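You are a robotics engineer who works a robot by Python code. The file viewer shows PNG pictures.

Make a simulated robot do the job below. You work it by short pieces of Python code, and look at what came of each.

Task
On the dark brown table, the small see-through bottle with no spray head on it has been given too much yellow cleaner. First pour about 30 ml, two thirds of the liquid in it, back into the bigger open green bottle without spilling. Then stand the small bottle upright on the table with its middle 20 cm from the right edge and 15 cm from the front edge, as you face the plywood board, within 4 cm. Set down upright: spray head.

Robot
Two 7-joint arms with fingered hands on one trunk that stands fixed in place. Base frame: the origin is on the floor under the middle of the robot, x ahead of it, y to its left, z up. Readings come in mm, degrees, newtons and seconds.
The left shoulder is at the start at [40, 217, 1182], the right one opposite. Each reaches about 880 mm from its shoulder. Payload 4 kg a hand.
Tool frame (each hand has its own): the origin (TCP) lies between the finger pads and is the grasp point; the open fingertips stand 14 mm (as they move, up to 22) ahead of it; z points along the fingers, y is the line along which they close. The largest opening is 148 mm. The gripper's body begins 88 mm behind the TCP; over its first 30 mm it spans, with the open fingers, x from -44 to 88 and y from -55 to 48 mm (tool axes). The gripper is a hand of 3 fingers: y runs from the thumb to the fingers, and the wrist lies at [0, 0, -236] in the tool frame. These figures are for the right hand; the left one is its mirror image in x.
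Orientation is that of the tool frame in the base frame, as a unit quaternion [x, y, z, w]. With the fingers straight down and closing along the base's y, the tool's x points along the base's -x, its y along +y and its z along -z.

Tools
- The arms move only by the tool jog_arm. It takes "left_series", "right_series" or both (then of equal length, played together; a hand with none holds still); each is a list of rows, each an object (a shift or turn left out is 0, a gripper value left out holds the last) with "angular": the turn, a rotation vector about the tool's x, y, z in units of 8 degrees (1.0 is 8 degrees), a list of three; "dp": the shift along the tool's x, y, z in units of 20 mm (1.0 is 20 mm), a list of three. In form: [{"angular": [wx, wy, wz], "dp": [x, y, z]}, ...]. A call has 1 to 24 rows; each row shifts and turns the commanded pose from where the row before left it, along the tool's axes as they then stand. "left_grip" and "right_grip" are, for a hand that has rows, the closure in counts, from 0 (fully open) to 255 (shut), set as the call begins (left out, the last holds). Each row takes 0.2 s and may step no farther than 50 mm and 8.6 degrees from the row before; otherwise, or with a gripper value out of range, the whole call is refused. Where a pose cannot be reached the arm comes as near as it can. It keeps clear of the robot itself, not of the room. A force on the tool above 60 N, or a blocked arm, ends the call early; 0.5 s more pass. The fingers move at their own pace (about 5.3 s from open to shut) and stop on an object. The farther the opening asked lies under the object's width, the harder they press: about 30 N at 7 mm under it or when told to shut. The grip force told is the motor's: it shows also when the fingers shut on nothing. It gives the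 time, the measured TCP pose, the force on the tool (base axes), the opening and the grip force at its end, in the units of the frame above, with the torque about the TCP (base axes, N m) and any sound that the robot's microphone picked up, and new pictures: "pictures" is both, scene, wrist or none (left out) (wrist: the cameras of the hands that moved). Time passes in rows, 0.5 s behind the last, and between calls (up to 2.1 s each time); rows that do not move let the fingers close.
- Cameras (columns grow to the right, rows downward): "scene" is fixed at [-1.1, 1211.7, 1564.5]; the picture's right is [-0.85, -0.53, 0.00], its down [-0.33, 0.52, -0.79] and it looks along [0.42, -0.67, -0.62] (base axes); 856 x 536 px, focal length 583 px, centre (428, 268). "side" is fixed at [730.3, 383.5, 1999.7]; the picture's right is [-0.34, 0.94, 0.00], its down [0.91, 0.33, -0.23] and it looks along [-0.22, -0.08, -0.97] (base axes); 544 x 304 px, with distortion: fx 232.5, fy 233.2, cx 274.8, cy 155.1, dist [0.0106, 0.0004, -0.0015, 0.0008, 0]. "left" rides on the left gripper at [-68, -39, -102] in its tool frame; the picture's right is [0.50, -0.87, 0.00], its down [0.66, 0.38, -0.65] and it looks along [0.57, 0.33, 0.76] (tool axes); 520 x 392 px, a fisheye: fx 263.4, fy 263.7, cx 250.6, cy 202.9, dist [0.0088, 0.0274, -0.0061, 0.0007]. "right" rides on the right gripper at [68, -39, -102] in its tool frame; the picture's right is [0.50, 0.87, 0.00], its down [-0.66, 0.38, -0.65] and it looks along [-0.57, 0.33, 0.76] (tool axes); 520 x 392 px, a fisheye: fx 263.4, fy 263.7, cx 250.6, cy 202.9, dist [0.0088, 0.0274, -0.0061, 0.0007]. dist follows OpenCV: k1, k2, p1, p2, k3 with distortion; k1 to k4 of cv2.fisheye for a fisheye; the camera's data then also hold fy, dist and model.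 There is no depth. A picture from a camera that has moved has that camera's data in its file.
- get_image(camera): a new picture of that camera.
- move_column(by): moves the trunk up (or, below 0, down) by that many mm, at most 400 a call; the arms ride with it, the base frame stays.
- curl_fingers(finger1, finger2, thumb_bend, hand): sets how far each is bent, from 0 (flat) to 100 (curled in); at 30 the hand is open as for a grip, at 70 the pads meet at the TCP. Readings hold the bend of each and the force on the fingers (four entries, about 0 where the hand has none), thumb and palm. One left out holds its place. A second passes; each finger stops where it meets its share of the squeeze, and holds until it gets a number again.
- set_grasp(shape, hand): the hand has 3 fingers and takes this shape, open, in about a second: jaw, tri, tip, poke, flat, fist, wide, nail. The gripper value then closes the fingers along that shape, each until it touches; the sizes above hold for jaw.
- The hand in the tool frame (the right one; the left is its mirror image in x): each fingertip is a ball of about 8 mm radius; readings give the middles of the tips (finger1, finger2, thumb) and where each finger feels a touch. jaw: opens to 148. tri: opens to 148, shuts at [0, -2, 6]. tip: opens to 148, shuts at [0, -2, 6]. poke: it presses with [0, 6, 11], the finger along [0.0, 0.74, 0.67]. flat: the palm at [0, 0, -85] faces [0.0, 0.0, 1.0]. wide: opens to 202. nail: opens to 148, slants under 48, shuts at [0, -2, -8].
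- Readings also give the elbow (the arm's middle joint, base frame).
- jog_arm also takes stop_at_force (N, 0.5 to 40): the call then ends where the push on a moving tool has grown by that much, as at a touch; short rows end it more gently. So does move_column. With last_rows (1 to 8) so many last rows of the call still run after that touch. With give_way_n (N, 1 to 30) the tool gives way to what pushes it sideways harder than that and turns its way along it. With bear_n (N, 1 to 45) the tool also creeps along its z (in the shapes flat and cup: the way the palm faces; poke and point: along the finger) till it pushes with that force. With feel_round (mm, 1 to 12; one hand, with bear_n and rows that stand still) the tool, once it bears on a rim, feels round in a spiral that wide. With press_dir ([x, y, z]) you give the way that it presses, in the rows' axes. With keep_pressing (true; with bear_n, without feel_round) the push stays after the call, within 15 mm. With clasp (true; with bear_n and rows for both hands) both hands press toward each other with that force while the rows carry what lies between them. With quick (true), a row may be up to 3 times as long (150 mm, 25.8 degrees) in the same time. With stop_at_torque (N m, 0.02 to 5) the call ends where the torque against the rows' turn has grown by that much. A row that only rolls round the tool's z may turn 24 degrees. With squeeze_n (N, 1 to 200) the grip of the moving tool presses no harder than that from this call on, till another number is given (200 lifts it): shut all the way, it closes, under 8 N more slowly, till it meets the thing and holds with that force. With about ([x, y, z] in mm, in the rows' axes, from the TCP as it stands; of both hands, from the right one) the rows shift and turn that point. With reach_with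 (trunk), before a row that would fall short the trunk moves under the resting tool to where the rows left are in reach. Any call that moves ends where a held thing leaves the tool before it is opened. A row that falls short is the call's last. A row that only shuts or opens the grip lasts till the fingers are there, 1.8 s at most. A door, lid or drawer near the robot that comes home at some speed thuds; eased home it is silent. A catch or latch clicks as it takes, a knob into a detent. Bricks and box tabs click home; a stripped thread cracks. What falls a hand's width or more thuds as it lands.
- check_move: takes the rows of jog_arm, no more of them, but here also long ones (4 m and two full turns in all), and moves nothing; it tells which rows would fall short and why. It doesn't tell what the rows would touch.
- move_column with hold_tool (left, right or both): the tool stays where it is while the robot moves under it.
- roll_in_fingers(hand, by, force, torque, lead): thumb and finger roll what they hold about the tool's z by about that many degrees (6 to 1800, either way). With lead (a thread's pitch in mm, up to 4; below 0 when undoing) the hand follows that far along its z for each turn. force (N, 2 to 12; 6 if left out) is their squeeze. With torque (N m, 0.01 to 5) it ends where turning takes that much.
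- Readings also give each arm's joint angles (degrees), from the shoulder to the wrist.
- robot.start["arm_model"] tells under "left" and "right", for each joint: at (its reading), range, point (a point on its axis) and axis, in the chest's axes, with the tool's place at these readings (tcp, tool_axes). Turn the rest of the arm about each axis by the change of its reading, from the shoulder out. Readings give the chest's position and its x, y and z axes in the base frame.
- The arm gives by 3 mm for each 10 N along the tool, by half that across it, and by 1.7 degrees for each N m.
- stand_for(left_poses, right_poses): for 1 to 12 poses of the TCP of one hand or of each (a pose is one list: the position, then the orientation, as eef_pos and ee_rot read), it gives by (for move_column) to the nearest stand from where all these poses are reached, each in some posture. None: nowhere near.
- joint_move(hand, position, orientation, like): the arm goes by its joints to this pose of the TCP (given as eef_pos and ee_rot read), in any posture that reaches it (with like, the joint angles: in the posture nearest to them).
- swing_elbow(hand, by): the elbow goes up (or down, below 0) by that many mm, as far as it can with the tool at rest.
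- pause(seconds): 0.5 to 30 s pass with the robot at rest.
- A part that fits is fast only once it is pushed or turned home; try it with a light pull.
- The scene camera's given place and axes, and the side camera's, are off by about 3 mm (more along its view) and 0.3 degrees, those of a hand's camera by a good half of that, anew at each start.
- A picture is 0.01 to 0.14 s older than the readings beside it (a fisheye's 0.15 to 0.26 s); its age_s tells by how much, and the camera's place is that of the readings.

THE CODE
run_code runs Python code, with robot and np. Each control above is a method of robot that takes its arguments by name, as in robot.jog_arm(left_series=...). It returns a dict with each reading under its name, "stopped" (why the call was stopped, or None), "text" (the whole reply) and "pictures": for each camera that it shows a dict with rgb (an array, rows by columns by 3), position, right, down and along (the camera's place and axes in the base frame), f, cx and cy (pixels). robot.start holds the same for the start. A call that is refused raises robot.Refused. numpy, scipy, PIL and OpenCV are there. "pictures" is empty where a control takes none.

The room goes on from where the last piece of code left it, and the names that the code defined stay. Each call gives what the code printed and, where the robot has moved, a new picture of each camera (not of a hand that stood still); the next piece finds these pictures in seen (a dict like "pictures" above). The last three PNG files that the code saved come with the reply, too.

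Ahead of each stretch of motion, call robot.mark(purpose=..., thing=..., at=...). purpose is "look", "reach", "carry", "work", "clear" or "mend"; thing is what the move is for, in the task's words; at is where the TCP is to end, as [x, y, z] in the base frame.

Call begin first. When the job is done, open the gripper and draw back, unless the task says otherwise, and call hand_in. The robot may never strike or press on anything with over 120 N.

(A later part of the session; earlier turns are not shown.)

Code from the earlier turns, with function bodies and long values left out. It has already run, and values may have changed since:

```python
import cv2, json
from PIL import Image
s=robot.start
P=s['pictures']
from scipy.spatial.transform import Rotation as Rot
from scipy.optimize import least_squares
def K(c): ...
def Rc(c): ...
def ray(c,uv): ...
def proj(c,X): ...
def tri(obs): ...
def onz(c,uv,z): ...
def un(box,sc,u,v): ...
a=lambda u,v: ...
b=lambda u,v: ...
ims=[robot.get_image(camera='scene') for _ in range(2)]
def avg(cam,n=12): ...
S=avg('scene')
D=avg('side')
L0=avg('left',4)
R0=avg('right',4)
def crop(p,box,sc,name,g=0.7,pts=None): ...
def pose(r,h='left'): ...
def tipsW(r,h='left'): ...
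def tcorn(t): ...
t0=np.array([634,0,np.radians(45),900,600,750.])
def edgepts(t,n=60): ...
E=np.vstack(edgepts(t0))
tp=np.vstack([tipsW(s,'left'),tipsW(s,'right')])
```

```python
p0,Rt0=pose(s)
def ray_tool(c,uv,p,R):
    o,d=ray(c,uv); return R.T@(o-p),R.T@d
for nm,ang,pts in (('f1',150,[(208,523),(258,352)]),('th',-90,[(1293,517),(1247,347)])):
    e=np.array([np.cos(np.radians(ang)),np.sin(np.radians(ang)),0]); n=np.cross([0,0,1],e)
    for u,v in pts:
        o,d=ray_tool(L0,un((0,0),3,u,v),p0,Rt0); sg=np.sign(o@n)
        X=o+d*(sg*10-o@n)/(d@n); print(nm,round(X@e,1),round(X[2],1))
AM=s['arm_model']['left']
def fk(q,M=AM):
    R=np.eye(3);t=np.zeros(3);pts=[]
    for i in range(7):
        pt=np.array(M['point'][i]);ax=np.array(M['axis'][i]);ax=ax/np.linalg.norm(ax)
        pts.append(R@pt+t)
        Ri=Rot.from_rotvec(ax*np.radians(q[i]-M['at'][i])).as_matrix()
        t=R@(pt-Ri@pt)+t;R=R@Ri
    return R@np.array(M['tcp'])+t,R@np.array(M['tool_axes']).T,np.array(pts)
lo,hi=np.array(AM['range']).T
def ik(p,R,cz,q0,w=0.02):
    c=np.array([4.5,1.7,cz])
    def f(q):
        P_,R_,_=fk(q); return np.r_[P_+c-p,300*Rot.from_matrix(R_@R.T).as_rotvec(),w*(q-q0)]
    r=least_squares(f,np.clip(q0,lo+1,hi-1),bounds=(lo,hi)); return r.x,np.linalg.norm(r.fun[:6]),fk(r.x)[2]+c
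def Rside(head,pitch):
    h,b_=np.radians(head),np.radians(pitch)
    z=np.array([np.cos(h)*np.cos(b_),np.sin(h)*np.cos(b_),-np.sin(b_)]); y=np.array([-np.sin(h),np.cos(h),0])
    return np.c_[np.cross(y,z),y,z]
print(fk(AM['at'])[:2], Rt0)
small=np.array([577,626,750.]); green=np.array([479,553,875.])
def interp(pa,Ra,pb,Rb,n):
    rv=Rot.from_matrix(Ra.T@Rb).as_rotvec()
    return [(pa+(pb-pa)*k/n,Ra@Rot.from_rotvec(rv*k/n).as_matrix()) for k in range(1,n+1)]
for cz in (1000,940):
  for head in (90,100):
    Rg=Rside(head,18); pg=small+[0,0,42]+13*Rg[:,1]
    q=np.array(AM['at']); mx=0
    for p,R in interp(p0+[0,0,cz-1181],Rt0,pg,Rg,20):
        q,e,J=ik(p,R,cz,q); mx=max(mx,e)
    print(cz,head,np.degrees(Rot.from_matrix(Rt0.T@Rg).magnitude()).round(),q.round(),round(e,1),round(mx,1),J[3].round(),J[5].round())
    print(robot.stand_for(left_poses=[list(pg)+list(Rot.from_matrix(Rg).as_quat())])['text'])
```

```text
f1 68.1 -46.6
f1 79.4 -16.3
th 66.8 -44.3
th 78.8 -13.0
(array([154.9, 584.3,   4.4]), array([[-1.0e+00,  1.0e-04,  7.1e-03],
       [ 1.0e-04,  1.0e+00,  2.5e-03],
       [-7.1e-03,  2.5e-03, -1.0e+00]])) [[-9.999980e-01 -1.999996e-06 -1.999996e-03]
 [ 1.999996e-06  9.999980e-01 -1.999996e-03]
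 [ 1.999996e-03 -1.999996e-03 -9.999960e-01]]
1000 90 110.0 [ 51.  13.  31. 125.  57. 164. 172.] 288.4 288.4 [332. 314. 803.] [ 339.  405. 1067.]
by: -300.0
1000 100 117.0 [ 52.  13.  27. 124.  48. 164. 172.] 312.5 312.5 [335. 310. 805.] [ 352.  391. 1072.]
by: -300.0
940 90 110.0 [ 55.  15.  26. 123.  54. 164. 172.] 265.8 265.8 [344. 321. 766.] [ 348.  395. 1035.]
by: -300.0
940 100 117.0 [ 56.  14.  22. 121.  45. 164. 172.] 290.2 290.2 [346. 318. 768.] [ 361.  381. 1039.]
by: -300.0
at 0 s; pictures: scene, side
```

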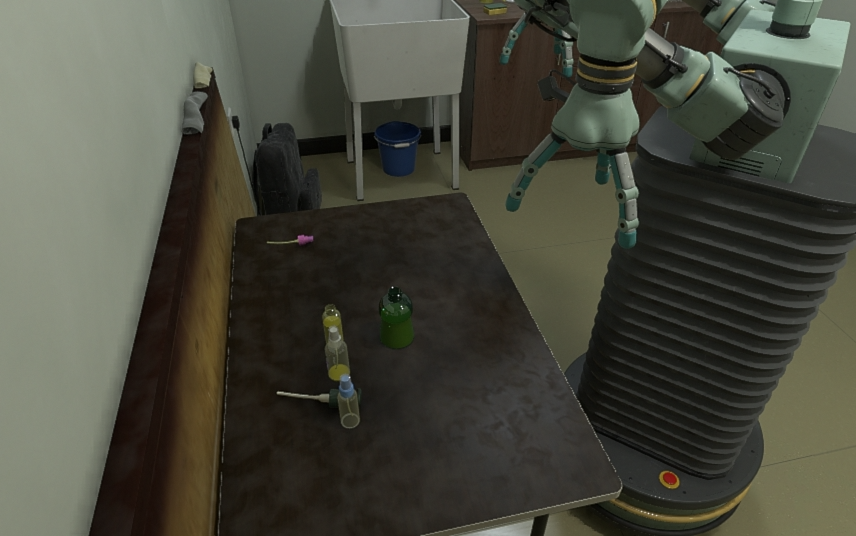

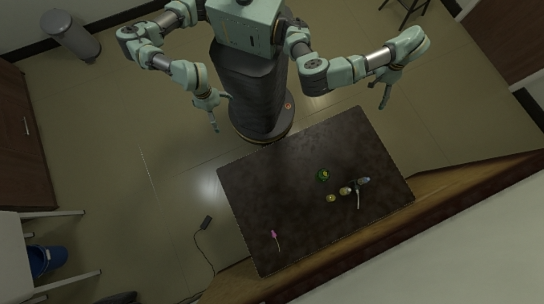

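```python
import time
_pt=np.array(AM['point']);_ax=np.array(AM['axis']);_ax/=np.linalg.norm(_ax,axis=1)[:,None]
_Kx=[np.array([[0,-a_[2],a_[1]],[a_[2],0,-a_[0]],[-a_[1],a_[0],0]]) for a_ in _ax];_K2=[k@k for k in _Kx]
_at=np.array(AM['at']);_tcp=np.array(AM['tcp']);_TA=np.array(AM['tool_axes']).T
def fk2(q):
    R=np.eye(3);t=np.zeros(3);pts=np.zeros((7,3));axs=np.zeros((7,3));th=np.radians(q-_at)
    for i in range(7):
        pts[i]=R@_pt[i]+t;axs[i]=R@_ax[i]
        Ri=np.eye(3)+np.sin(th[i])*_Kx[i]+(1-np.cos(th[i]))*_K2[i]
        t=R@(_pt[i]-Ri@_pt[i])+t;R=R@Ri
    return R@_tcp+t,R@_TA,pts,axs
def ik(p,R,cz,q0,it=60):
    c=np.array([4.5,1.7,cz]);q=np.array(q0,float)
    for k in range(it):
        P_,R_,pts,axs=fk2(q); e=np.r_[p-c-P_,300*cv2.Rodrigues(R@R_.T)[0][:,0]]
        if np.linalg.norm(e)<.2:break
        J=np.r_[np.cross(axs,P_-pts).T,300*axs.T]
        dq=J.T@np.linalg.solve(J@J.T+100*np.eye(6),e)
        blk=((q>=hi-1e-6)&(dq>0))|((q<=lo+1e-6)&(dq<0))
        if blk.any():
            J[:,blk]=0;dq=J.T@np.linalg.solve(J@J.T+100*np.eye(6),e)
        dq=np.degrees(dq);dq*=min(1,20/np.abs(dq).max());q=np.clip(q+dq,lo,hi)
    return q,np.linalg.norm(e),pts+c
rng=np.random.default_rng(0)
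t=time.time()
for cz in (1000,900):
  for head,pitch in ((90,18),(100,18),(100,30),(0,20)):
    Rg=Rside(head,pitch); pg=small+[0,0,42]+13*Rg[:,1]
    sol=[]
    for k in range(40):
        q,e,J=ik(pg,Rg,cz,rng.uniform(lo,hi))
        if e<1: sol.append((J[3][2],q,J))
    sol.sort(key=lambda x:-x[0]); print(cz,head,pitch,len(sol))
    for z_,q,J in sol[:8]: print('   ',q.round(),J[3].round(),J[5].round())
print(time.time()-t)
```

```text
1000 90 18 23
    [100.   3. 145.  67. -76.  50.  31.] [ 402.  255. 1039.] [564. 402. 865.]
    [ 97.   1. 139.  67. -66.  46.  29.] [ 405.  240. 1027.] [564. 402. 865.]
    [  98.   39. -142.   67. -163.  109.    5.] [ 335.  432. 1023.] [564. 402. 865.]
    [  98.   40. -140.   67. -164.  110.    4.] [ 334.  434. 1020.] [564. 402. 865.]
    [  90.   -5.  121.   67.  164.  -36. -146.] [406. 208. 989.] [564. 402. 865.]
    [  88.   45. -116.   67.   77. -122. -107.] [315. 457. 979.] [564. 402. 865.]
    [  82.   -9.  104.   67. -162.  -34. -169.] [401. 189. 944.] [564. 402. 865.]
    [  81.   -9.  102.   67. -160.  -35. -171.] [400. 189. 941.] [564. 402. 865.]
1000 100 18 20
    [  95.   31. -145.   50. -150.  109.    1.] [ 361.  392. 1004.] [603. 403. 865.]
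    [  93.   33. -140.   50.   97. -112. -108.] [358. 398. 998.] [603. 403. 865.]
    [  93.   33. -139.   50. -157.  113.   -2.] [357. 400. 997.] [603. 403. 865.]
    [  91.   35. -133.   50. -164.  116.   -5.] [353. 406. 990.] [603. 403. 865.]
    [ 90.   1. 130.  50. -44.  61.   6.] [404. 248. 986.] [603. 403. 865.]
    [ 88.  -0. 124.  50. -35.  59.   3.] [405. 241. 976.] [603. 403. 865.]
    [  81.   39. -102.   50.  164.  129.  -22.] [337. 423. 948.] [603. 403. 865.]
    [ 83.  -3. 108.  50. -13.  58.  -7.] [402. 228. 948.] [603. 403. 865.]
1000 100 30 22
    [ 100.   35. -143.   53.  104. -103. -116.] [ 348.  412. 1031.] [600. 423. 910.]
    [ 97.   4. 134.  53. -35.  56.  -2.] [ 402.  262. 1026.] [600. 423. 910.]
    [ 96.   3. 131.  53. -30.  55.  -4.] [ 403.  258. 1021.] [600. 423. 910.]
    [  97.   38. -133.   53. -151.  109.   -5.] [ 342.  423. 1018.] [600. 423. 910.]
    [  95.   39. -128.   53. -157.  112.   -7.] [ 339.  427. 1011.] [600. 423. 910.]
    [  94.   40. -125.   53. -159.  113.   -9.] [ 338.  430. 1007.] [600. 423. 910.]
    [  93.   40. -123.   53. -162.  114.  -10.] [ 337.  431. 1004.] [600. 423. 910.]
    [  90.   -1.  114.   53. -157.  -55. -167.] [405. 239. 991.] [600. 423. 910.]
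1000 0 20 27
    [-66. 138. -33.  77.  99.  75. 106.] [ 289.  471. 1086.] [355. 639. 873.]
    [109.  37. 141.  77. -30. -83. -24.] [ 312.  450. 1074.] [355. 639. 873.]
    [-53. 115.  -4.  77. -75. -39. -55.] [ 179.  548. 1070.] [355. 639. 873.]
    [ -59.  102.   22.   77. -101.  -20.  -56.] [ 131.  571. 1024.] [355. 639. 873.]
    [ -62.  101.   26.   77. -105.  -18.  -55.] [ 126.  572. 1018.] [355. 639. 873.]
    [ -65.  100.   32.   77. -109.  -16.  -53.] [ 122.  573. 1012.] [355. 639. 873.]
    [ -66.  100.   33.   77. -110.  -16.  -53.] [ 122.  573. 1011.] [355. 639. 873.]
    [ 111.   81. -143.   77.   59.   15.  122.] [ 119.  574. 1007.] [356. 639. 873.]
900 90 18 27
    [113.   3. 147.  72. -79.  52.  23.] [ 384.  254. 1020.] [564. 402. 865.]
    [ -63.  147.   18.   72.   98. -101. -111.] [ 330.  407. 1018.] [564. 402. 865.]
    [ -63.  147.   19.   72.   98. -101. -111.] [ 329.  409. 1017.] [564. 402. 865.]
    [ -66.  142.   29.   72. -156.  110.   -1.] [321. 430. 999.] [564. 402. 865.]
    [ -66.  142.   29.   72. -156.  110.   -1.] [321. 430. 999.] [564. 402. 865.]
    [ 112.   41. -145.   72. -163.  114.   -5.] [316. 440. 989.] [564. 402. 865.]
    [ 112.   41. -144.   72. -163.  114.   -5.] [316. 441. 987.] [564. 402. 865.]
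    [ 112.   41. -144.   72. -163.  115.   -5.] [316. 441. 987.] [564. 402. 865.]
900 100 18 17
    [108.   5. 147.  57. -70.  68.   7.] [392. 267. 988.] [603. 403. 865.]
    [ 108.    6.  147.   57.  147.  -68. -135.] [392. 267. 988.] [603. 403. 865.]
    [ 108.   34. -147.   57. -154.  116.   -8.] [346. 404. 974.] [603. 403. 865.]
    [ 107.   34. -146.   57. -154.  117.   -9.] [345. 405. 973.] [603. 403. 865.]
    [ 105.   36. -139.   57.  101. -122. -109.] [342. 415. 963.] [603. 403. 865.]
    [ 105.   36. -139.   57. -163.  122.  -13.] [341. 415. 962.] [603. 403. 865.]
    [  96.   41. -113.   57.   90. -137. -108.] [331. 437. 921.] [603. 403. 865.]
    [  94.   42. -109.   57.  163.  138.  -33.] [331. 439. 915.] [603. 403. 865.]
900 100 30 30
    [112.   8. 146.  56. -57.  64.  -4.] [ 382.  281. 1014.] [600. 423. 910.]
    [ 112.    8.  146.   56.  159.  -64. -149.] [ 382.  281. 1014.] [600. 423. 910.]
    [ 112.    7.  146.   56.  160.  -64. -149.] [ 383.  279. 1013.] [600. 423. 910.]
    [ -66.  147.   26.   57.  113. -104. -121.] [ 337.  404. 1006.] [599. 423. 910.]
    [ -66.  147.   26.   57.  113. -104. -121.] [ 337.  404. 1006.] [599. 423. 910.]
    [ -66.  147.   26.   57.  113. -104. -121.] [ 337.  404. 1006.] [599. 423. 910.]
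    [ -66.  147.   26.   57.  113. -104. -121.] [ 337.  404. 1006.] [599. 423. 910.]
    [ -66.  147.   26.   57.  113. -104. -121.] [ 337.  404. 1006.] [599. 423. 910.]
900 0 20 29
    [133.  41. 143.  82. -55. -64. -31.] [ 247.  470. 1066.] [355. 639. 873.]
    [-35. 126. -24.  82. -76. -41. -42.] [ 179.  519. 1053.] [355. 639. 873.]
    [-56. 147. -47.  82.  95.  80. 116.] [ 293.  434. 1052.] [355. 639. 873.]
    [-34. 124. -21.  82. -80. -38. -44.] [ 169.  526. 1048.] [355. 639. 873.]
    [115.  27. 123.  82. -24. -94.  -6.] [ 330.  404. 1022.] [355. 639. 873.]
    [113.  26. 120.  82. -21. -96.  -3.] [ 337.  398. 1014.] [355. 639. 873.]
    [ 105.   22.  112.   82.   -7. -107.    9.] [359. 380. 977.] [355. 639. 873.]
    [ -24.  102.    2.   82. -161.   -9.   -2.] [ 99. 573. 962.] [355. 639. 873.]
1.84187650680542
at 0 s; pictures: none, as the robot has not moved
```

```python
def rows_from(p,R,path):
    rows=[]
    for q,Q in path:
        rows.append({'dp':(R.T@(q-p)/20).tolist(),'angular':(np.degrees(Rot.from_matrix(R.T@Q).as_rotvec())/8).tolist()}); p,R=q,Q
    return rows
Rz=lambda a_:Rot.from_euler('z',a_,degrees=True).as_matrix()
target=np.array([598,247,750.])
def plan(hg=100,hp=75,hs=-20,be=16):
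    Rg=Rside(hg,be); gc=np.array([0,-17,9.])
    pg=small+[0,0,48]-Rg@gc
    mouth=Rg.T@(small+[0,0,92]-pg)
    pre=pg-70*Rg[:,2]+[0,0,20]
    hi_=pre+[0,0,130]
    Rp0=Rside(hp,20)@Rz(45); Rp1=Rside(hp,20)@Rz(92)
    Rs=Rside(hs,be); ps=target+[0,0,48]-Rs@gc
    return [(hi_,Rside(hg,35)),(pre,Rg),(pg,Rg),(pg+[0,0,140],Rg),(green+[0,0,50]-Rp0@mouth,Rp0),(green+[0,0,15]-Rp1@mouth,Rp1),(green+[0,0,50]-Rp0@mouth,Rp0),(np.array([500,450,940.]),Rside(35,be)),(ps+[0,0,40],Rs),(ps,Rs)]
for dz in (130,200):
    path=[(p+[0,0,dz],R) for p,R in plan()]
    r=robot.check_move(left_series=rows_from(p0,Rt0,path)); print(dz,r['text'])
```

```text
130 left hand would fall short: row 1, 2, 3, 4, 5, 6, 7, 8, 9, 10 (row 1: joint 6, 7 at its end (1 is at the shoulder); short by 148.0 mm and 39.0 degrees; another posture of the arm reaches the last pose; with reach_with the robot looks for a place from which the rows are in reach)
left fingertips at the last pose, as now bent (base frame): [[634.0, 296.0, 999.0], [597.0, 309.0, 863.0], [574.0, 187.0, 931.0]]
200 left hand would fall short: row 1, 2, 3, 4, 5, 6, 7, 8, 9, 10 (row 1: joint 6, 7 at its end (1 is at the shoulder); short by 140.0 mm and 37.0 degrees; another posture of the arm reaches the last pose; with reach_with the robot looks for a place from which the rows are in reach)
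left fingertips at the last pose, as now bent (base frame): [[634.0, 296.0, 1069.0], [597.0, 309.0, 933.0], [574.0, 187.0, 1001.0]]
at 0 s; pictures: scene, side
```

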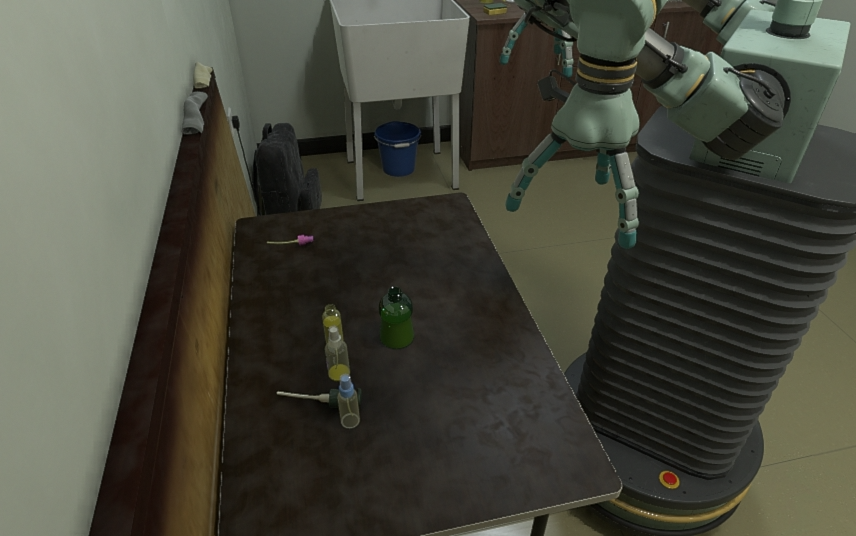

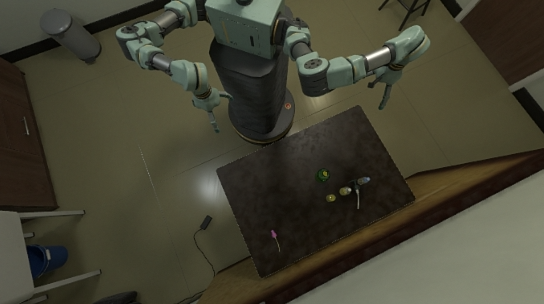

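```python
def ik_q3(p,R,cz,q0,q3):
    c=np.array([4.5,1.7,cz])
    def f(q):
        P_,R_,_,_=fk2(q); return np.r_[P_+c-p,300*cv2.Rodrigues(R_@R.T)[0][:,0],0.05*(q[2]-q3)]
    r=least_squares(f,np.clip(q0,lo+1,hi-1),bounds=(lo,hi)); return r.x,np.linalg.norm(r.fun[:6]),fk2(r.x)[2]+c
def sim(path,cz,q,q3=None):
    for (pa,Ra),(pb,Rb) in zip(path[:-1],path[1:]):
        mx=0
        for p,R in interp(pa,Ra,pb,Rb,12):
            q,e,J=ik(p,R,cz,q) if q3 is None else ik_q3(p,R,cz,q,q3); mx=max(mx,e)
        print('  ',pb.round(),q.round(),round(mx,1),J[3].round(),J[5].round())
    return q
for cz in (1040,980):
    path=plan()
    q,e,J=ik_q3(*path[0],cz,np.array([100,1,130,60,-50,50,20.]),132); print(cz,q.round(),e.round(1),J[3].round())
    for k in np.linspace(0,1,6): print('     jl',(fk2(_at+(q-_at)*k)[0]+[4.5,1.7,cz]).round())
    sim(path,cz,q); print(); sim(path,cz,q,135)
    jl=[(fk2(_at+(q-_at)*k)[0]+[4.5,1.7,1181],fk2(_at+(q-_at)*k)[1]) for k in np.linspace(0,1,9)[1:-1]]
    r=robot.check_move(left_series=rows_from(p0,Rt0,jl+[(p+[0,0,1181-cz],R) for p,R in path])); print(r['text'])
```

```text
1040 [114.  -5. 132.  60. -29.  66. -19.] 0.0 [ 382.  205. 1171.]
     jl [ 159.  586. 1044.]
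     jl [ 184.  584. 1025.]
     jl [ 230.  600. 1016.]
     jl [ 314.  617. 1006.]
     jl [434. 607. 991.]
     jl [573. 548. 970.]
   [573. 548. 840.] [ 89. -10. 121.  55. -34.  65.   3.] 0.0 [ 404.  179. 1019.] [613. 325. 905.]
   [562. 615. 800.] [ 83.  -1. 121.  48. -34.  61.   6.] 0.1 [401. 236. 984.] [601. 391. 865.]
   [562. 615. 940.] [ 99.  -5. 120.  60. -35.  58.  -3.] 0.2 [ 403.  212. 1087.] [ 601.  391. 1005.]
   [438. 561. 907.] [ 114.  -16.  133.  123. -148.   33.   71.] 0.2 [ 373.  136. 1172.] [380. 347. 988.]
   [441. 573. 906.] [ 107.  -20.  122.  121. -164.   26.   49.] 0.1 [ 382.  117. 1128.] [384. 359. 987.]
   [438. 561. 907.] [ 115.  -16.  134.  123. -147.   33.   70.] 0.1 [ 372.  139. 1174.] [380. 347. 988.]
   [500. 450. 940.] [ 134.  -10.  147.  135. -164.   69.   86.] 144.8 [ 330.   88. 1224.] [ 356.  266. 1010.]
   [596. 266. 840.] [  97.  -23.  147.   89. -164.   60.   91.] 380.4 [ 377.   88. 1108.] [489. 232. 896.]
   [596. 266. 800.] [ 101.  -23.  147.   95. -164.   73.   76.] 356.2 [ 381.   88. 1082.] [478. 231. 862.]

   [573. 548. 840.] [ 93.  -6. 135.  55. -52.  68.  10.] 0.0 [ 406.  197. 1042.] [613. 325. 905.]
   [562. 615. 800.] [ 87.   2. 135.  47. -52.  65.  12.] 0.0 [ 403.  252. 1004.] [601. 391. 865.]
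   [562. 615. 940.] [105.  -1. 135.  60. -56.  63.   5.] 0.0 [ 398.  233. 1115.] [ 601.  391. 1005.]
   [438. 561. 907.] [ 116.  -14.  136.  123. -145.   35.   65.] 0.0 [ 371.  148. 1183.] [380. 347. 988.]
   [441. 573. 906.] [ 116.  -13.  135.  121. -146.   35.   19.] 0.0 [ 374.  158. 1181.] [384. 359. 987.]
   [438. 561. 907.] [ 116.  -15.  135.  123. -146.   35.   67.] 0.0 [ 371.  145. 1181.] [380. 347. 988.]
   [500. 450. 940.] [ 122.  -23.  147.  129. -164.   59.  104.] 74.5 [ 344.   88. 1201.] [373. 265. 987.]
   [596. 266. 840.] [  90.  -23.  147.   82. -164.   67.   87.] 248.3 [ 382.   89. 1018.] [503. 199. 792.]
   [596. 266. 800.] [  85.  -23.  147.   81. -164.   71.   86.] 247.3 [379.  89. 987.] [486. 195. 752.]
left hand would fall short: row 12, 15, 16, 17 (row 12: the arm would meet the other arm; short by 52.0 mm and 21.0 degrees; another posture of the arm reaches the last pose; with reach_with the robot looks for a place from which the rows are in reach)
left fingertips at the last pose, as now bent (base frame): [[634.0, 296.0, 1010.0], [597.0, 309.0, 874.0], [574.0, 187.0, 942.0]]
980 [118.  -4. 132.  56. -33.  73. -26.] 0.0 [ 371.  213. 1138.]
     jl [159. 586. 984.]
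     jl [187. 584. 969.]
     jl [236. 598. 965.]
     jl [319. 613. 965.]
     jl [437. 603. 966.]
     jl [573. 548. 970.]
   [573. 548. 840.] [ 96. -11. 123.  60. -37.  64.   0.] 0.0 [ 403.  171. 1005.] [613. 325. 905.]
   [562. 615. 800.] [ 91.  -3. 122.  55. -36.  59.   4.] 0.1 [406. 223. 973.] [601. 391. 865.]
   [562. 615. 940.] [106.  -5. 121.  60. -38.  60.  -8.] 0.1 [ 396.  212. 1068.] [ 601.  391. 1005.]
   [438. 561. 907.] [ 125.  -16.  133.  124. -144.   29.   60.] 0.2 [ 344.  138. 1170.] [380. 347. 988.]
   [441. 573. 906.] [ 117.  -19.  123.  122. -162.   22.   39.] 0.1 [ 361.  120. 1130.] [384. 359. 987.]
   [438. 561. 907.] [ 125.  -16.  133.  124. -144.   29.   60.] 0.1 [ 344.  138. 1170.] [380. 347. 988.]
   [500. 450. 940.] [ 135.  -23.  147.  129. -164.   47.  102.] 76.3 [ 301.   88. 1204.] [ 374.  265. 1001.]
   [596. 266. 840.] [ 120.  -23.  147.  125. -164.   68.   94.] 404.4 [ 342.   88. 1145.] [412. 261. 937.]
   [596. 266. 800.] [ 105.  -23.  147.  115. -164.   63.  104.] 480.9 [ 371.   88. 1072.] [440. 252. 856.]

   [573. 548. 840.] [100.  -8. 135.  60. -52.  68.   7.] 0.0 [ 402.  189. 1028.] [613. 325. 905.]
   [562. 615. 800.] [ 95.   0. 135.  55. -54.  63.  10.] 0.0 [405. 240. 995.] [601. 391. 865.]
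   [562. 615. 940.] [111.  -1. 134.  60. -56.  65.  -1.] 0.0 [ 389.  232. 1092.] [ 601.  391. 1005.]
   [438. 561. 907.] [ 127.  -14.  136.  124. -141.   32.   55.] 0.0 [ 340.  148. 1180.] [380. 347. 988.]
   [441. 573. 906.] [ 126.  -12.  135.  122. -142.   31.    8.] 0.0 [ 344.  158. 1177.] [384. 359. 987.]
   [438. 561. 907.] [ 126.  -14.  135.  124. -142.   31.   56.] 0.0 [ 341.  145. 1177.] [380. 347. 988.]
   [500. 450. 940.] [ 135.  -23.  147.  129. -164.   47.  101.] 76.0 [ 300.   88. 1205.] [ 377.  265. 1003.]
   [596. 266. 840.] [  99.  -23.  147.   84. -164.   57.   90.] 264.8 [ 382.   88. 1014.] [530. 204. 806.]
   [596. 266. 800.] [  93.  -23.  147.   83. -164.   64.   88.] 264.0 [383.  89. 975.] [512. 201. 754.]
left hand would fall short: row 15, 16, 17 (row 15: joint 3, 5 at its end (1 is at the shoulder); short by 72.0 mm and 28.0 degrees; another posture of the arm reaches the last pose; with reach_with the robot looks for a place from which the rows are in reach)
left fingertips at the last pose, as now bent (base frame): [[634.0, 295.0, 1070.0], [597.0, 309.0, 934.0], [573.0, 187.0, 1001.0]]
at 0 s; pictures: scene, side
```

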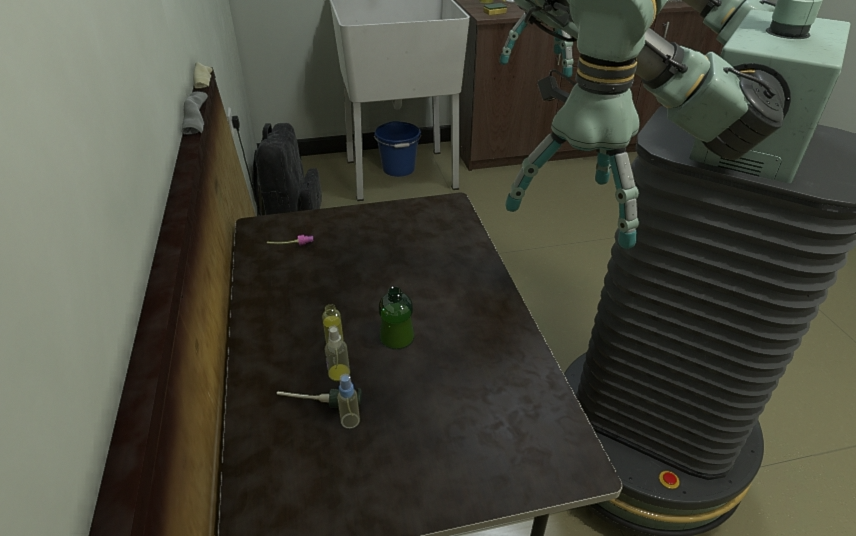

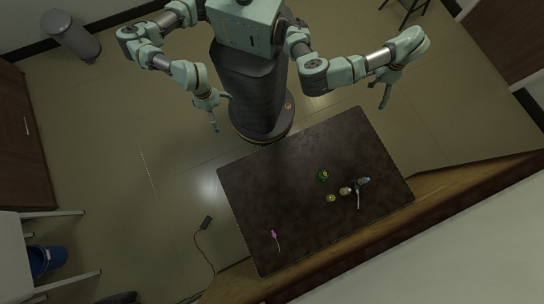

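```python
def plan(hg=100,hp=100,hs=70,be=18):
    Rg=Rside(hg,be); gc=np.array([0,-17,9.])
    pg=small+[0,0,48]-Rg@gc
    mouth=Rg.T@(small+[0,0,92]-pg)
    pre=pg-70*Rg[:,2]+[0,0,20]
    hi_=pre+[0,0,130]
    Rp0=Rside(hp,20)@Rz(45); Rp1=Rside(hp,20)@Rz(92)
    Rs=Rside(hs,be); ps=target+[0,0,48]-Rs@gc
    return [(hi_,Rside(hg,35)),(pre,Rg),(pg,Rg),(pg+[0,0,140],Rg),(green+[0,0,50]-Rp0@mouth,Rp0),(green+[0,0,15]-Rp1@mouth,Rp1),(green+[0,0,50]-Rp0@mouth,Rp0),(np.array([460,430,880.]),Rside(90,be)),(ps+[0,0,40],Rs),(ps,Rs)]
for cz,q3 in ((1070,70),(1070,40),(1070,10)):
    path=plan()
    q,e,J=ik_q3(*path[0],cz,np.array([70,0,q3,60,100-q3,80,-30.]),q3); print(cz,q.round(),e.round(1),J[3].round())
    for k in np.linspace(0,1,6): print('     jl',(fk2(_at+(q-_at)*k)[0]+[4.5,1.7,cz]).round())
    sim(path,cz,q)
    jl=[(fk2(_at+(q-_at)*k)[0]+[4.5,1.7,1181],fk2(_at+(q-_at)*k)[1]) for k in np.linspace(0,1,9)[1:-1]]
    r=robot.check_move(left_series=rows_from(p0,Rt0,jl+[(p+[0,0,1181-cz],R) for p,R in path])); print(r['text'])
print(r.keys())
```

```text
1070 [ 84. -11.  70.  61.  37.  82. -59.] 0.0 [ 403.  177. 1048.]
     jl [ 159.  586. 1074.]
     jl [ 210.  614. 1091.]
     jl [ 284.  631. 1098.]
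     jl [ 376.  630. 1084.]
     jl [ 477.  604. 1043.]
     jl [573. 549. 972.]
   [573. 549. 842.] [ 63.  -9.  60.  53.  34.  78. -33.] 0.0 [373. 184. 922.] [612. 328. 915.]
   [562. 615. 801.] [ 61.   0.  61.  43.  38.  74. -27.] 0.1 [367. 245. 908.] [601. 394. 874.]
   [562. 615. 941.] [ 72.  -5.  63.  59.  38.  71. -45.] 0.2 [393. 212. 973.] [ 601.  394. 1014.]
   [438. 544. 907.] [  58.  -23.   58.  101.   58.   63. -110.] 0.1 [341.  98. 900.] [477. 326. 987.]
   [437. 556. 906.] [  61.  -23.   64.  101.   58.   57. -155.] 0.2 [350.  99. 915.] [475. 338. 986.]
   [438. 544. 907.] [  55.  -21.   54.  102.   60.   67. -113.] 0.1 [337. 106. 886.] [477. 326. 988.]
   [460. 430. 880.] [ 34. -23.  23. 107.  60.  90. -74.] 0.2 [255.  85. 806.] [460. 206. 953.]
   [579. 245. 841.] [ 33. -23.  -3.  84.  60. 105. -65.] 0.1 [247.  72. 806.] [503.  34. 914.]
   [579. 245. 801.] [ 30. -21.  -5.  80.  61. 106. -58.] 0.0 [239.  84. 794.] [502.  34. 874.]
left hand would fall short: row 15, 16, 17 (row 15: the arm would meet the other arm; short by 63.0 mm and 23.0 degrees; another posture of the arm reaches the last pose; with reach_with the robot looks for a place from which the rows are in reach)
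left fingertips at the last pose, as now bent (base frame): [[551.0, 285.0, 979.0], [536.0, 244.0, 844.0], [659.0, 222.0, 912.0]]
1070 [ 73.  -3.  40.  61.  55. 105. -73.] 0.0 [397. 219. 988.]
     jl [ 159.  586. 1074.]
     jl [ 213.  624. 1108.]
     jl [ 293.  642. 1126.]
     jl [ 391.  635. 1114.]
     jl [ 491.  604. 1063.]
     jl [573. 549. 972.]
   [573. 549. 842.] [ 55.  -0.  30.  53.  56.  98. -46.] 0.0 [353. 229. 882.] [612. 328. 915.]
   [562. 615. 801.] [ 54.   8.  30.  43.  63.  91. -37.] 0.1 [345. 280. 879.] [601. 394. 874.]
   [562. 615. 941.] [ 62.   5.  33.  59.  60.  93. -59.] 0.2 [372. 261. 923.] [ 601.  394. 1014.]
   [438. 544. 907.] [  48.  -16.   43.  101.   62.   80. -119.] 0.0 [322. 137. 852.] [477. 326. 987.]
   [437. 556. 906.] [  53.  -18.   51.  101.   63.   71. -163.] 0.1 [334. 125. 873.] [475. 338. 986.]
   [438. 544. 907.] [  48.  -16.   43.  102.   63.   80. -119.] 0.1 [322. 137. 852.] [477. 326. 988.]
   [460. 430. 880.] [ 34. -23.  23. 107.  60.  90. -74.] 0.0 [255.  85. 806.] [460. 206. 953.]
   [579. 245. 841.] [ 33. -23.  -3.  84.  60. 105. -65.] 0.1 [247.  72. 806.] [503.  34. 914.]
   [579. 245. 801.] [ 30. -21.  -5.  80.  61. 106. -58.] 0.0 [239.  84. 794.] [502.  34. 874.]
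left hand would fall short: row 15, 16, 17 (row 15: the arm would meet the other arm; short by 63.0 mm and 23.0 degrees; another posture of the arm reaches the last pose; with reach_with the robot looks for a place from which the rows are in reach)
left fingertips at the last pose, as now bent (base frame): [[551.0, 285.0, 979.0], [536.0, 244.0, 844.0], [659.0, 222.0, 912.0]]
1070 [ 67.  11.  10.  61.  67. 134. -86.] 0.0 [381. 290. 959.]
     jl [ 159.  586. 1074.]
     jl [ 209.  634. 1127.]
     jl [ 294.  652. 1162.]
     jl [ 402.  640. 1155.]
     jl [ 505.  603. 1091.]
     jl [573. 549. 972.]
   [573. 549. 842.] [ 51.  13.  -4.  53.  76. 123. -55.] 0.0 [338. 298. 874.] [612. 328. 915.]
   [562. 615. 801.] [ 51.  19.  -4.  43.  87. 110. -41.] 0.1 [328. 333. 877.] [601. 394. 874.]
   [562. 615. 941.] [ 57.  20.  -1.  59.  78. 121. -68.] 0.2 [346. 339. 912.] [ 601.  394. 1014.]
   [438. 544. 907.] [  37.    5.   15.  102.   62.  121. -135.] 0.0 [282. 256. 799.] [477. 326. 988.]
   [437. 556. 906.] [  43.   -7.   33.  101.   65.   94. -172.] 0.1 [307. 187. 822.] [475. 338. 986.]
   [438. 544. 907.] [  40.   -4.   26.  102.   64.  104. -128.] 0.0 [298. 203. 811.] [477. 326. 988.]
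   [460. 430. 880.] [ 30. -10.   9. 107.  58. 112. -84.] 0.0 [249. 156. 777.] [460. 206. 953.]
   [579. 245. 841.] [ 33. -19.  -9.  84.  61. 113. -68.] 0.0 [254.  94. 800.] [503.  34. 914.]
   [579. 245. 801.] [ 31. -17. -11.  80.  63. 113. -61.] 0.0 [246. 106. 789.] [502.  34. 874.]
left hand would fall short: row 15, 16, 17 (row 15: the arm would meet the other arm; short by 64.0 mm and 23.0 degrees; another posture of the arm reaches the last pose; with reach_with the robot looks for a place from which the rows are in reach)
left fingertips at the last pose, as now bent (base frame): [[550.0, 285.0, 980.0], [536.0, 244.0, 845.0], [659.0, 222.0, 912.0]]
dict_keys(['stopped', 'text', 'left hand would fall short', 'left fingertips at the last pose, as now bent (base frame)', 'pictures'])
at 0 s; pictures: scene, side
```

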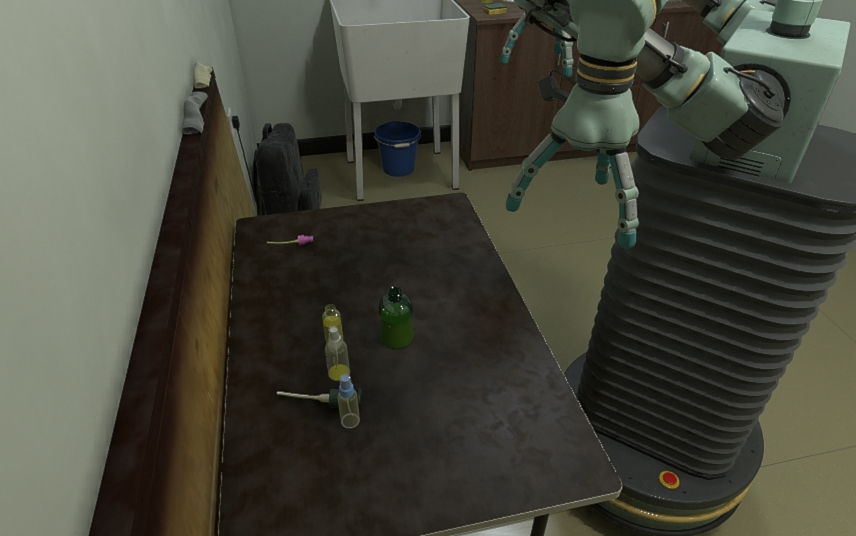

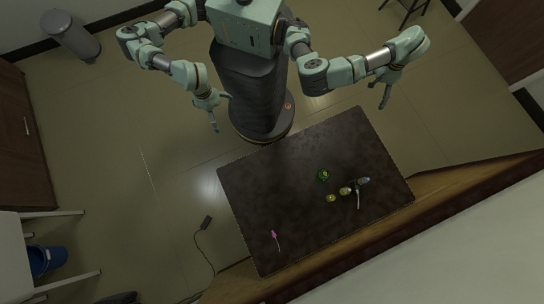

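```python
def chk(cz,q3,path,right=None):
    q,e,J=ik_q3(*path[0],cz,np.array([70,0,q3,60,100-q3,80,-30.]),q3)
    jl=[(fk2(_at+(q-_at)*k)[0]+[4.5,1.7,1181],fk2(_at+(q-_at)*k)[1]) for k in np.linspace(0,1,9)[1:-1]]
    rows=rows_from(p0,Rt0,jl+[(p+[0,0,1181-cz],R) for p,R in path])
    kw={}
    if right is not None: kw['right_series']=[{'dp':right}]+[{'dp':[0,0,0]}]*(len(rows)-1)
    r=robot.check_move(left_series=rows,**kw); return r['text'].split('\n')[0][:170]
for cz in (1080,1050):
  for mid in ((460,430,880,90),(500,400,840,85),(520,420,850,100),(480,420,840,60)):
    for hs in (80,60,40):
        path=plan(hs=hs); path[7]=(np.array(mid[:3],float),Rside(mid[3],18)); path[5]=(path[5][0],path[5][1]@Rz(10))
        print(cz,mid,hs,chk(cz,60,path))
print(chk(1070,60,plan(),[0,-10,0]))
```

```text
1080 (460, 430, 880, 90) 80 left hand would fall short: row 15, 16, 17 (row 15: the arm would meet the other arm; short by 63.0 mm and 23.0 degrees; another posture of the arm reaches the last pose;
1080 (460, 430, 880, 90) 60 left hand would fall short: row 15, 16, 17 (row 15: the arm would meet the other arm; short by 63.0 mm and 23.0 degrees; another posture of the arm reaches the last pose;
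1080 (460, 430, 880, 90) 40 left hand would fall short: row 15, 16, 17 (row 15: the arm would meet the other arm; short by 63.0 mm and 23.0 degrees; another posture of the arm reaches the last pose;
1080 (500, 400, 840, 85) 80 left hand would fall short: row 15, 16, 17 (row 15: the arm would meet the other arm; short by 123.0 mm and 30.0 degrees; another posture of the arm reaches the last pose
1080 (500, 400, 840, 85) 60 left hand would fall short: row 15, 16, 17 (row 15: the arm would meet the other arm; short by 123.0 mm and 30.0 degrees; another posture of the arm reaches the last pose
1080 (500, 400, 840, 85) 40 left hand would fall short: row 15, 16, 17 (row 15: the arm would meet the other arm; short by 123.0 mm and 30.0 degrees; another posture of the arm reaches the last pose
1080 (520, 420, 850, 100) 80 left hand would fall short: row 15, 16, 17 (row 15: the arm would meet the other arm; short by 78.0 mm and 22.0 degrees; another posture of the arm reaches the last pose;
1080 (520, 420, 850, 100) 60 left hand would fall short: row 15, 16, 17 (row 15: the arm would meet the other arm; short by 78.0 mm and 22.0 degrees; another posture of the arm reaches the last pose;
1080 (520, 420, 850, 100) 40 left hand would fall short: row 15, 16, 17 (row 15: the arm would meet the other arm; short by 78.0 mm and 22.0 degrees; another posture of the arm reaches the last pose;
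1080 (480, 420, 840, 60) 80 left hand would fall short: row 15, 16, 17 (row 15: the arm would meet the other arm; short by 122.0 mm and 41.0 degrees; another posture of the arm reaches the last pose
1080 (480, 420, 840, 60) 60 left hand would fall short: row 15, 16, 17 (row 15: the arm would meet the other arm; short by 122.0 mm and 41.0 degrees; another posture of the arm reaches the last pose
1080 (480, 420, 840, 60) 40 left hand would fall short: row 15, 16, 17 (row 15: the arm would meet the other arm; short by 122.0 mm and 41.0 degrees; another posture of the arm reaches the last pose
1050 (460, 430, 880, 90) 80 left hand would fall short: row 15, 16, 17 (row 15: the arm would meet the robot's body; short by 63.0 mm and 23.0 degrees; another posture of the arm reaches the last po
1050 (460, 430, 880, 90) 60 left hand would fall short: row 15, 16, 17 (row 15: the arm would meet the robot's body; short by 63.0 mm and 23.0 degrees; another posture of the arm reaches the last po
1050 (460, 430, 880, 90) 40 left hand would fall short: row 15, 16, 17 (row 15: the arm would meet the robot's body; short by 63.0 mm and 23.0 degrees; another posture of the arm reaches the last po
1050 (500, 400, 840, 85) 80 left hand would fall short: row 15, 16, 17 (row 15: the arm would meet the other arm; short by 90.0 mm and 23.0 degrees; another posture of the arm reaches the last pose;
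1050 (500, 400, 840, 85) 60 left hand would fall short: row 15, 16, 17 (row 15: the arm would meet the other arm; short by 90.0 mm and 23.0 degrees; another posture of the arm reaches the last pose;
1050 (500, 400, 840, 85) 40 left hand would fall short: row 15, 16, 17 (row 15: the arm would meet the other arm; short by 90.0 mm and 23.0 degrees; another posture of the arm reaches the last pose;
1050 (520, 420, 850, 100) 80 left hand would fall short: row 15, 16, 17 (row 15: the arm would meet the other arm; short by 60.0 mm and 17.0 degrees; another posture of the arm reaches the last pose;
1050 (520, 420, 850, 100) 60 left hand would fall short: row 15, 16, 17 (row 15: the arm would meet the other arm; short by 60.0 mm and 17.0 degrees; another posture of the arm reaches the last pose;
1050 (520, 420, 850, 100) 40 left hand would fall short: row 15, 16, 17 (row 15: the arm would meet the other arm; short by 60.0 mm and 17.0 degrees; another posture of the arm reaches the last pose;
1050 (480, 420, 840, 60) 80 left hand would fall short: row 15, 16, 17 (row 15: the arm would meet the robot's body; short by 104.0 mm and 35.0 degrees; another posture of the arm reaches the last p
1050 (480, 420, 840, 60) 60 left hand would fall short: row 15, 16, 17 (row 15: the arm would meet the robot's body; short by 104.0 mm and 35.0 degrees; another posture of the arm reaches the last p
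1050 (480, 420, 840, 60) 40 left hand would fall short: row 15, 16, 17 (row 15: the arm would meet the robot's body; short by 104.0 mm and 35.0 degrees; another posture of the arm reaches the last p
left hand would fall short: row 15, 16, 17 (row 15: the arm would meet the robot's body; short by 63.0 mm and 23.0 degrees; another posture of the arm reaches the last po
at 0 s; pictures: scene, side
```

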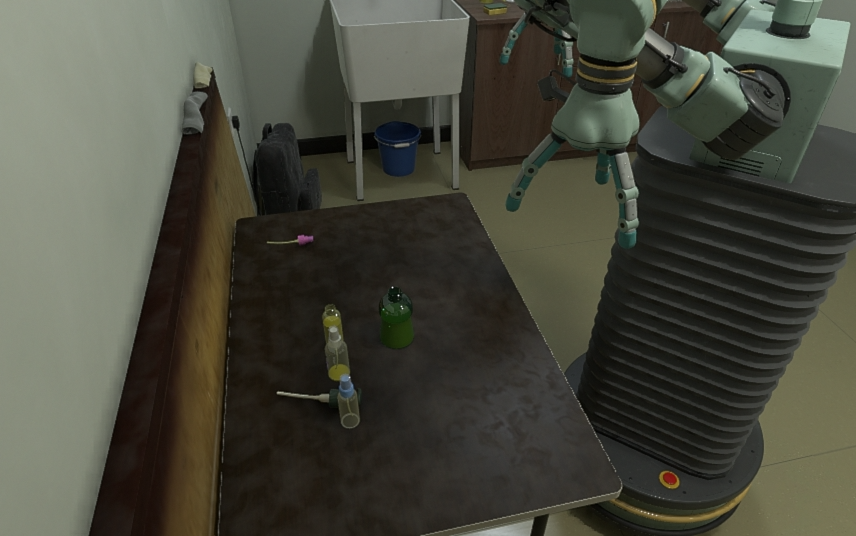

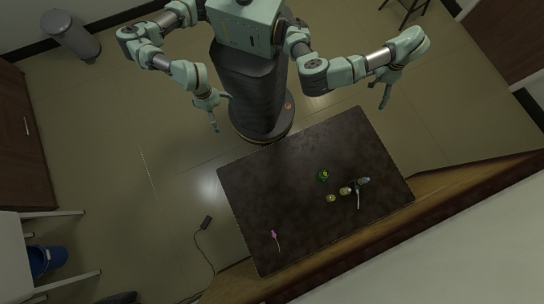

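```python
print(tri([(S,(638,143)),(D,(262,77))]))
for uv in ((262,77),(277,66),(232,72),(213,62)): print(onz(D,uv,1040))
for uv in ((638,143),(690,175),(850,208),(660,110)): print(onz(S,uv,1040))
cz=1070
for up in (0,110,200):
  for mid in ((560,440,920,95),(560,420,900,70)):
    for hs in (95,75,50,25):
        path=plan(hs=hs); path[7]=(np.array(mid[:3],float),Rside(mid[3],18))
        path=path[:8]+[(p-[0,0,up],R) for p,R in path[8:]]
        path[7]=(path[7][0]-[0,0,up*.5],path[7][1])
        print(up,mid,hs,chk(cz,60,path)[:140])
```

```text
(array([ 201.6,  131. , 1064.4]), [1.7, 1.7])
[ 185.9  123.4 1040. ]
[ 108.8  169.1 1040. ]
[ 209.2  -16.3 1040. ]
[ 191.3 -119.7 1040. ]
[ 212.4   81.  1040. ]
[  94.1  160.1 1040. ]
[-158.8  133.7 1040. ]
[ 218.6 -107.5 1040. ]
0 (560, 440, 920, 95) 95 left hand would fall short: row 15, 16, 17 (row 15: the arm would meet the other arm; short by 8.0 mm and 2.0 degrees; another posture of th
0 (560, 440, 920, 95) 75 left hand would fall short: row 15, 16, 17 (row 15: the arm would meet the other arm; short by 8.0 mm and 2.0 degrees; another posture of th
0 (560, 440, 920, 95) 50 left hand would fall short: row 15, 16, 17 (row 15: the arm would meet the other arm; short by 8.0 mm and 2.0 degrees; another posture of th
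0 (560, 440, 920, 95) 25 left hand would fall short: row 15, 16, 17 (row 15: the arm would meet the other arm; short by 8.0 mm and 2.0 degrees; another posture of th
0 (560, 420, 900, 70) 95 left hand would fall short: row 15, 16, 17 (row 15: the arm would meet the robot's body; short by 105.0 mm and 27.0 degrees; another posture
0 (560, 420, 900, 70) 75 left hand would fall short: row 15, 16, 17 (row 15: the arm would meet the robot's body; short by 105.0 mm and 27.0 degrees; another posture
0 (560, 420, 900, 70) 50 left hand would fall short: row 15, 16, 17 (row 15: the arm would meet the robot's body; short by 105.0 mm and 27.0 degrees; another posture
0 (560, 420, 900, 70) 25 left hand would fall short: row 15, 16, 17 (row 15: the arm would meet the robot's body; short by 105.0 mm and 27.0 degrees; another posture
110 (560, 440, 920, 95) 95 left hand would fall short: row 15, 16, 17 (row 15: the arm would meet the other arm; short by 42.0 mm and 11.0 degrees; the last pose is in
110 (560, 440, 920, 95) 75 left hand would fall short: row 15, 16, 17 (row 15: the arm would meet the other arm; short by 42.0 mm and 11.0 degrees; another posture of 
110 (560, 440, 920, 95) 50 left hand would fall short: row 15, 16, 17 (row 15: the arm would meet the other arm; short by 42.0 mm and 11.0 degrees; another posture of 
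110 (560, 440, 920, 95) 25 left hand would fall short: row 15, 16, 17 (row 15: the arm would meet the other arm; short by 42.0 mm and 11.0 degrees; another posture of 
110 (560, 420, 900, 70) 95 left hand would fall short: row 15, 16, 17 (row 15: the arm would meet the other arm; short by 121.0 mm and 29.0 degrees; the last pose is i
110 (560, 420, 900, 70) 75 left hand would fall short: row 15, 16, 17 (row 15: the arm would meet the other arm; short by 121.0 mm and 29.0 degrees; another posture of
110 (560, 420, 900, 70) 50 left hand would fall short: row 15, 16, 17 (row 15: the arm would meet the other arm; short by 121.0 mm and 29.0 degrees; another posture of
110 (560, 420, 900, 70) 25 left hand would fall short: row 15, 16, 17 (row 15: the arm would meet the other arm; short by 121.0 mm and 29.0 degrees; another posture of
200 (560, 440, 920, 95) 95 left hand would fall short: row 15, 16, 17 (row 15: the arm would meet the other arm; short by 47.0 mm and 11.0 degrees; the last pose is in
200 (560, 440, 920, 95) 75 left hand would fall short: row 15, 16, 17 (row 15: the arm would meet the other arm; short by 47.0 mm and 11.0 degrees; the last pose is in
200 (560, 440, 920, 95) 50 left hand would fall short: row 15, 16, 17 (row 15: the arm would meet the other arm; short by 47.0 mm and 11.0 degrees; another posture of 
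200 (560, 440, 920, 95) 25 left hand would fall short: row 15, 16, 17 (row 15: the arm would meet the other arm; short by 47.0 mm and 11.0 degrees; another posture of 
200 (560, 420, 900, 70) 95 left hand would fall short: row 15, 16, 17 (row 15: the arm would meet the other arm; short by 135.0 mm and 29.0 degrees; the last pose is i
200 (560, 420, 900, 70) 75 left hand would fall short: row 15, 16, 17 (row 15: the arm would meet the other arm; short by 135.0 mm and 29.0 degrees; the last pose is i
200 (560, 420, 900, 70) 50 left hand would fall short: row 15, 16, 17 (row 15: the arm would meet the other arm; short by 135.0 mm and 29.0 degrees; another posture of
200 (560, 420, 900, 70) 25 left hand would fall short: row 15, 16, 17 (row 15: the arm would meet the other arm; short by 135.0 mm and 29.0 degrees; another posture of
at 0 s; pictures: scene, side
```

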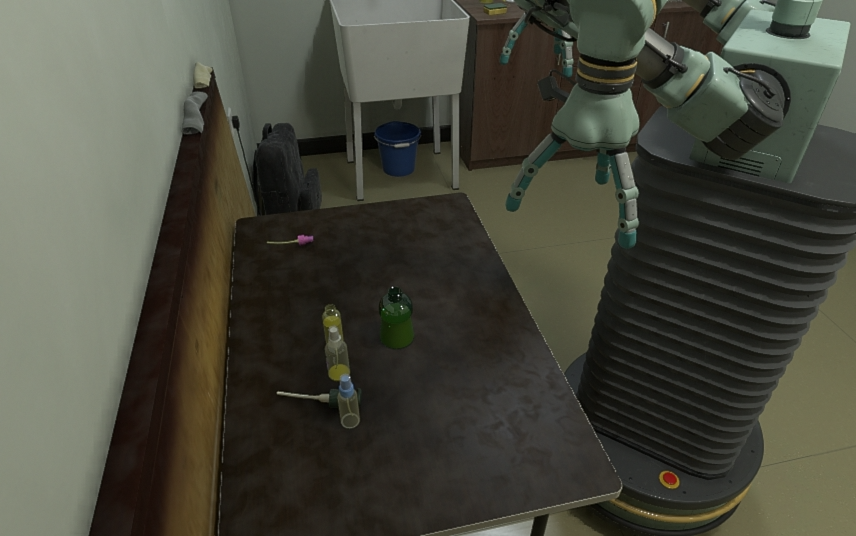

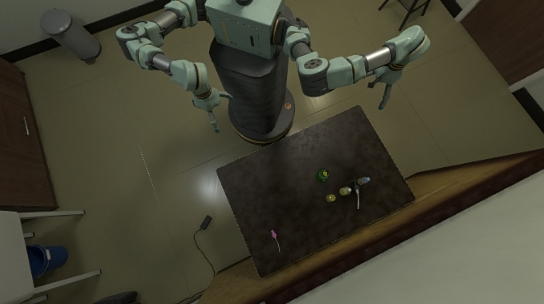

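```python
poly=np.array([(215,-125),(215,125),(110,172),(-200,150),(-200,-150),(110,-172)],np.float32)
RA=np.array(s['arm_model']['right']['point']); Rtips=tipsW(s,'right')-[4.5,1.7,1181]
def clear(q,cz):
    c=np.array([4.5,1.7,cz]);P_,R_,J,_=fk2(q);J=J+c
    pts=np.vstack([np.linspace(J[2],J[3],7),np.linspace(J[3],J[5],7)])
    col=min(np.hypot(max(0,-cv2.pointPolygonTest(poly,(float(x),float(y)),True)),max(0,z-(cz-117))) for x,y,z in pts)
    tab=min(np.hypot(max(0,-(x+y-634)*.707),max(0,z-750)) for x,y,z in pts)
    rp=np.vstack([np.linspace(RA[3],RA[5],6),np.linspace(RA[5],RA[5]-[0,0,130],4)])+c
    ra=min(np.linalg.norm(pts[:,None]-rp[None],axis=2).min()-50,np.linalg.norm(pts[:,None]-(Rtips+c)[None],axis=2).min()-10)
    return np.round([col,tab,ra]).astype(int)
def scan(p,R,cz,q3s,lab):
    for q3 in q3s:
        best=None
        for seed in ([50,10,q3,80,np.clip(80-q3*.8,-150,150),100,-60],[90,20,q3,110,np.clip(60-q3*.8,-150,150),60,-100]):
            q,e,J=ik_q3(p,R,cz,np.array(seed,float),q3)
            if e<1 and abs(q[2]-q3)<8: best=(q,J);break
        if best: print(lab,best[0].round(),best[1][3].round(),clear(best[0],cz))
cz=1070
scan(*plan()[1],cz,(0,-30,-60,-90),'pre')
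scan(*plan()[2],cz,(0,-30,-60,-90),'grasp')
for hp in (100,80,60): scan(*plan(hp=hp)[5],cz,(30,0,-30,-60,-90),'pour%d'%hp)
for hs in (70,50,30,10): scan(*plan(hs=hs)[9],cz,(-20,-40,-60,-80,-100),'set%d'%hs)
```

```text
pre [ 51.  12.   0.  53.  73. 120. -54.] [339. 290. 873.] [ 85 123 250]
pre [ 55.  23. -30.  53.  89. 140. -58.] [334. 346. 896.] [107 146 280]
pre [ 63.  31. -60.  53. 110. 152. -53.] [339. 381. 939.] [127 165 284]
pre [ 75.  33. -90.  53. 142. 148. -35.] [350. 392. 987.] [142 165 283]
grasp [ 51.  18.   0.  43.  85. 108. -41.] [330. 327. 876.] [ 94 124 274]
grasp [ 54.  27. -30.  43. 106. 122. -39.] [323. 368. 896.] [112 124 295]
grasp [ 61.  33. -60.  43. 129. 128. -32.] [327. 394. 929.] [128 124 304]
grasp [ 70.  35. -90.  43. 157. 125. -20.] [337. 403. 967.] [140 124 302]
pour100 [  43.   -7.   33.  101.   65.   94. -172.] [307. 187. 822.] [ 42 117 219]
pour60 [  12.   50.    0.  126.  123.  128. -168.] [119. 497. 849.] [141 100 318]
pour60 [  24.   72.  -30.  126.  135.  131. -141.] [116. 559. 967.] [176 217 318]
pour60 [  47.   78.  -60.  126.  142.  129. -129.] [ 124.  569. 1016.] [186 236 318]
pour60 [  74.   80.  -90.  126.  146.  127. -121.] [ 132.  570. 1046.] [192 236 318]
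set70 [ 33. -10. -21.  80.  64. 126. -66.] [259. 142. 788.] [ 21 138 152]
set70 [ 39.   1. -39.  80.  61. 155. -80.] [290. 202. 804.] [ 51 114 152]
set50 [ 23.  -4. -22. 100.  86. 107. -70.] [208. 183. 748.] [ 32 140 157]
set50 [ 31.  10. -40. 100.  86. 131. -72.] [246. 258. 772.] [ 67  94 157]
set50 [ 43.  19. -60. 100.  83. 156. -75.] [291. 313. 823.] [ 91  76 157]
set30 [ 17.   7. -21. 114. 112.  93. -73.] [173. 253. 732.] [ 63 121 165]
set30 [ 26.  23. -41. 114. 112. 111. -63.] [214. 340. 774.] [ 93  61 165]
set30 [ 38.  31. -59. 114. 113. 123. -55.] [252. 385. 825.] [111  75 165]
set30 [ 53.  36. -80. 114. 118. 132. -44.] [293. 408. 888.] [127 131 165]
set30 [  68.   36. -100.  114.  126.  136.  -31.] [327. 408. 949.] [139 143 165]
set10 [ 14.  23. -20. 120. 143.  77. -71.] [150. 350. 748.] [ 92  84 211]
set10 [ 25.  38. -42. 120. 139.  85. -51.] [186. 427. 809.] [121  61 211]
set10 [ 36.  45. -60. 120. 138.  90. -38.] [216. 459. 860.] [136 110 211]
set10 [ 51.  49. -80. 120. 138.  94. -27.] [247. 473. 912.] [147 128 211]
set10 [  66.   49. -100.  120.  138.   98.  -16.] [277. 473. 961.] [155 128 211]
at 0 s; pictures: none, as the robot has not moved
```

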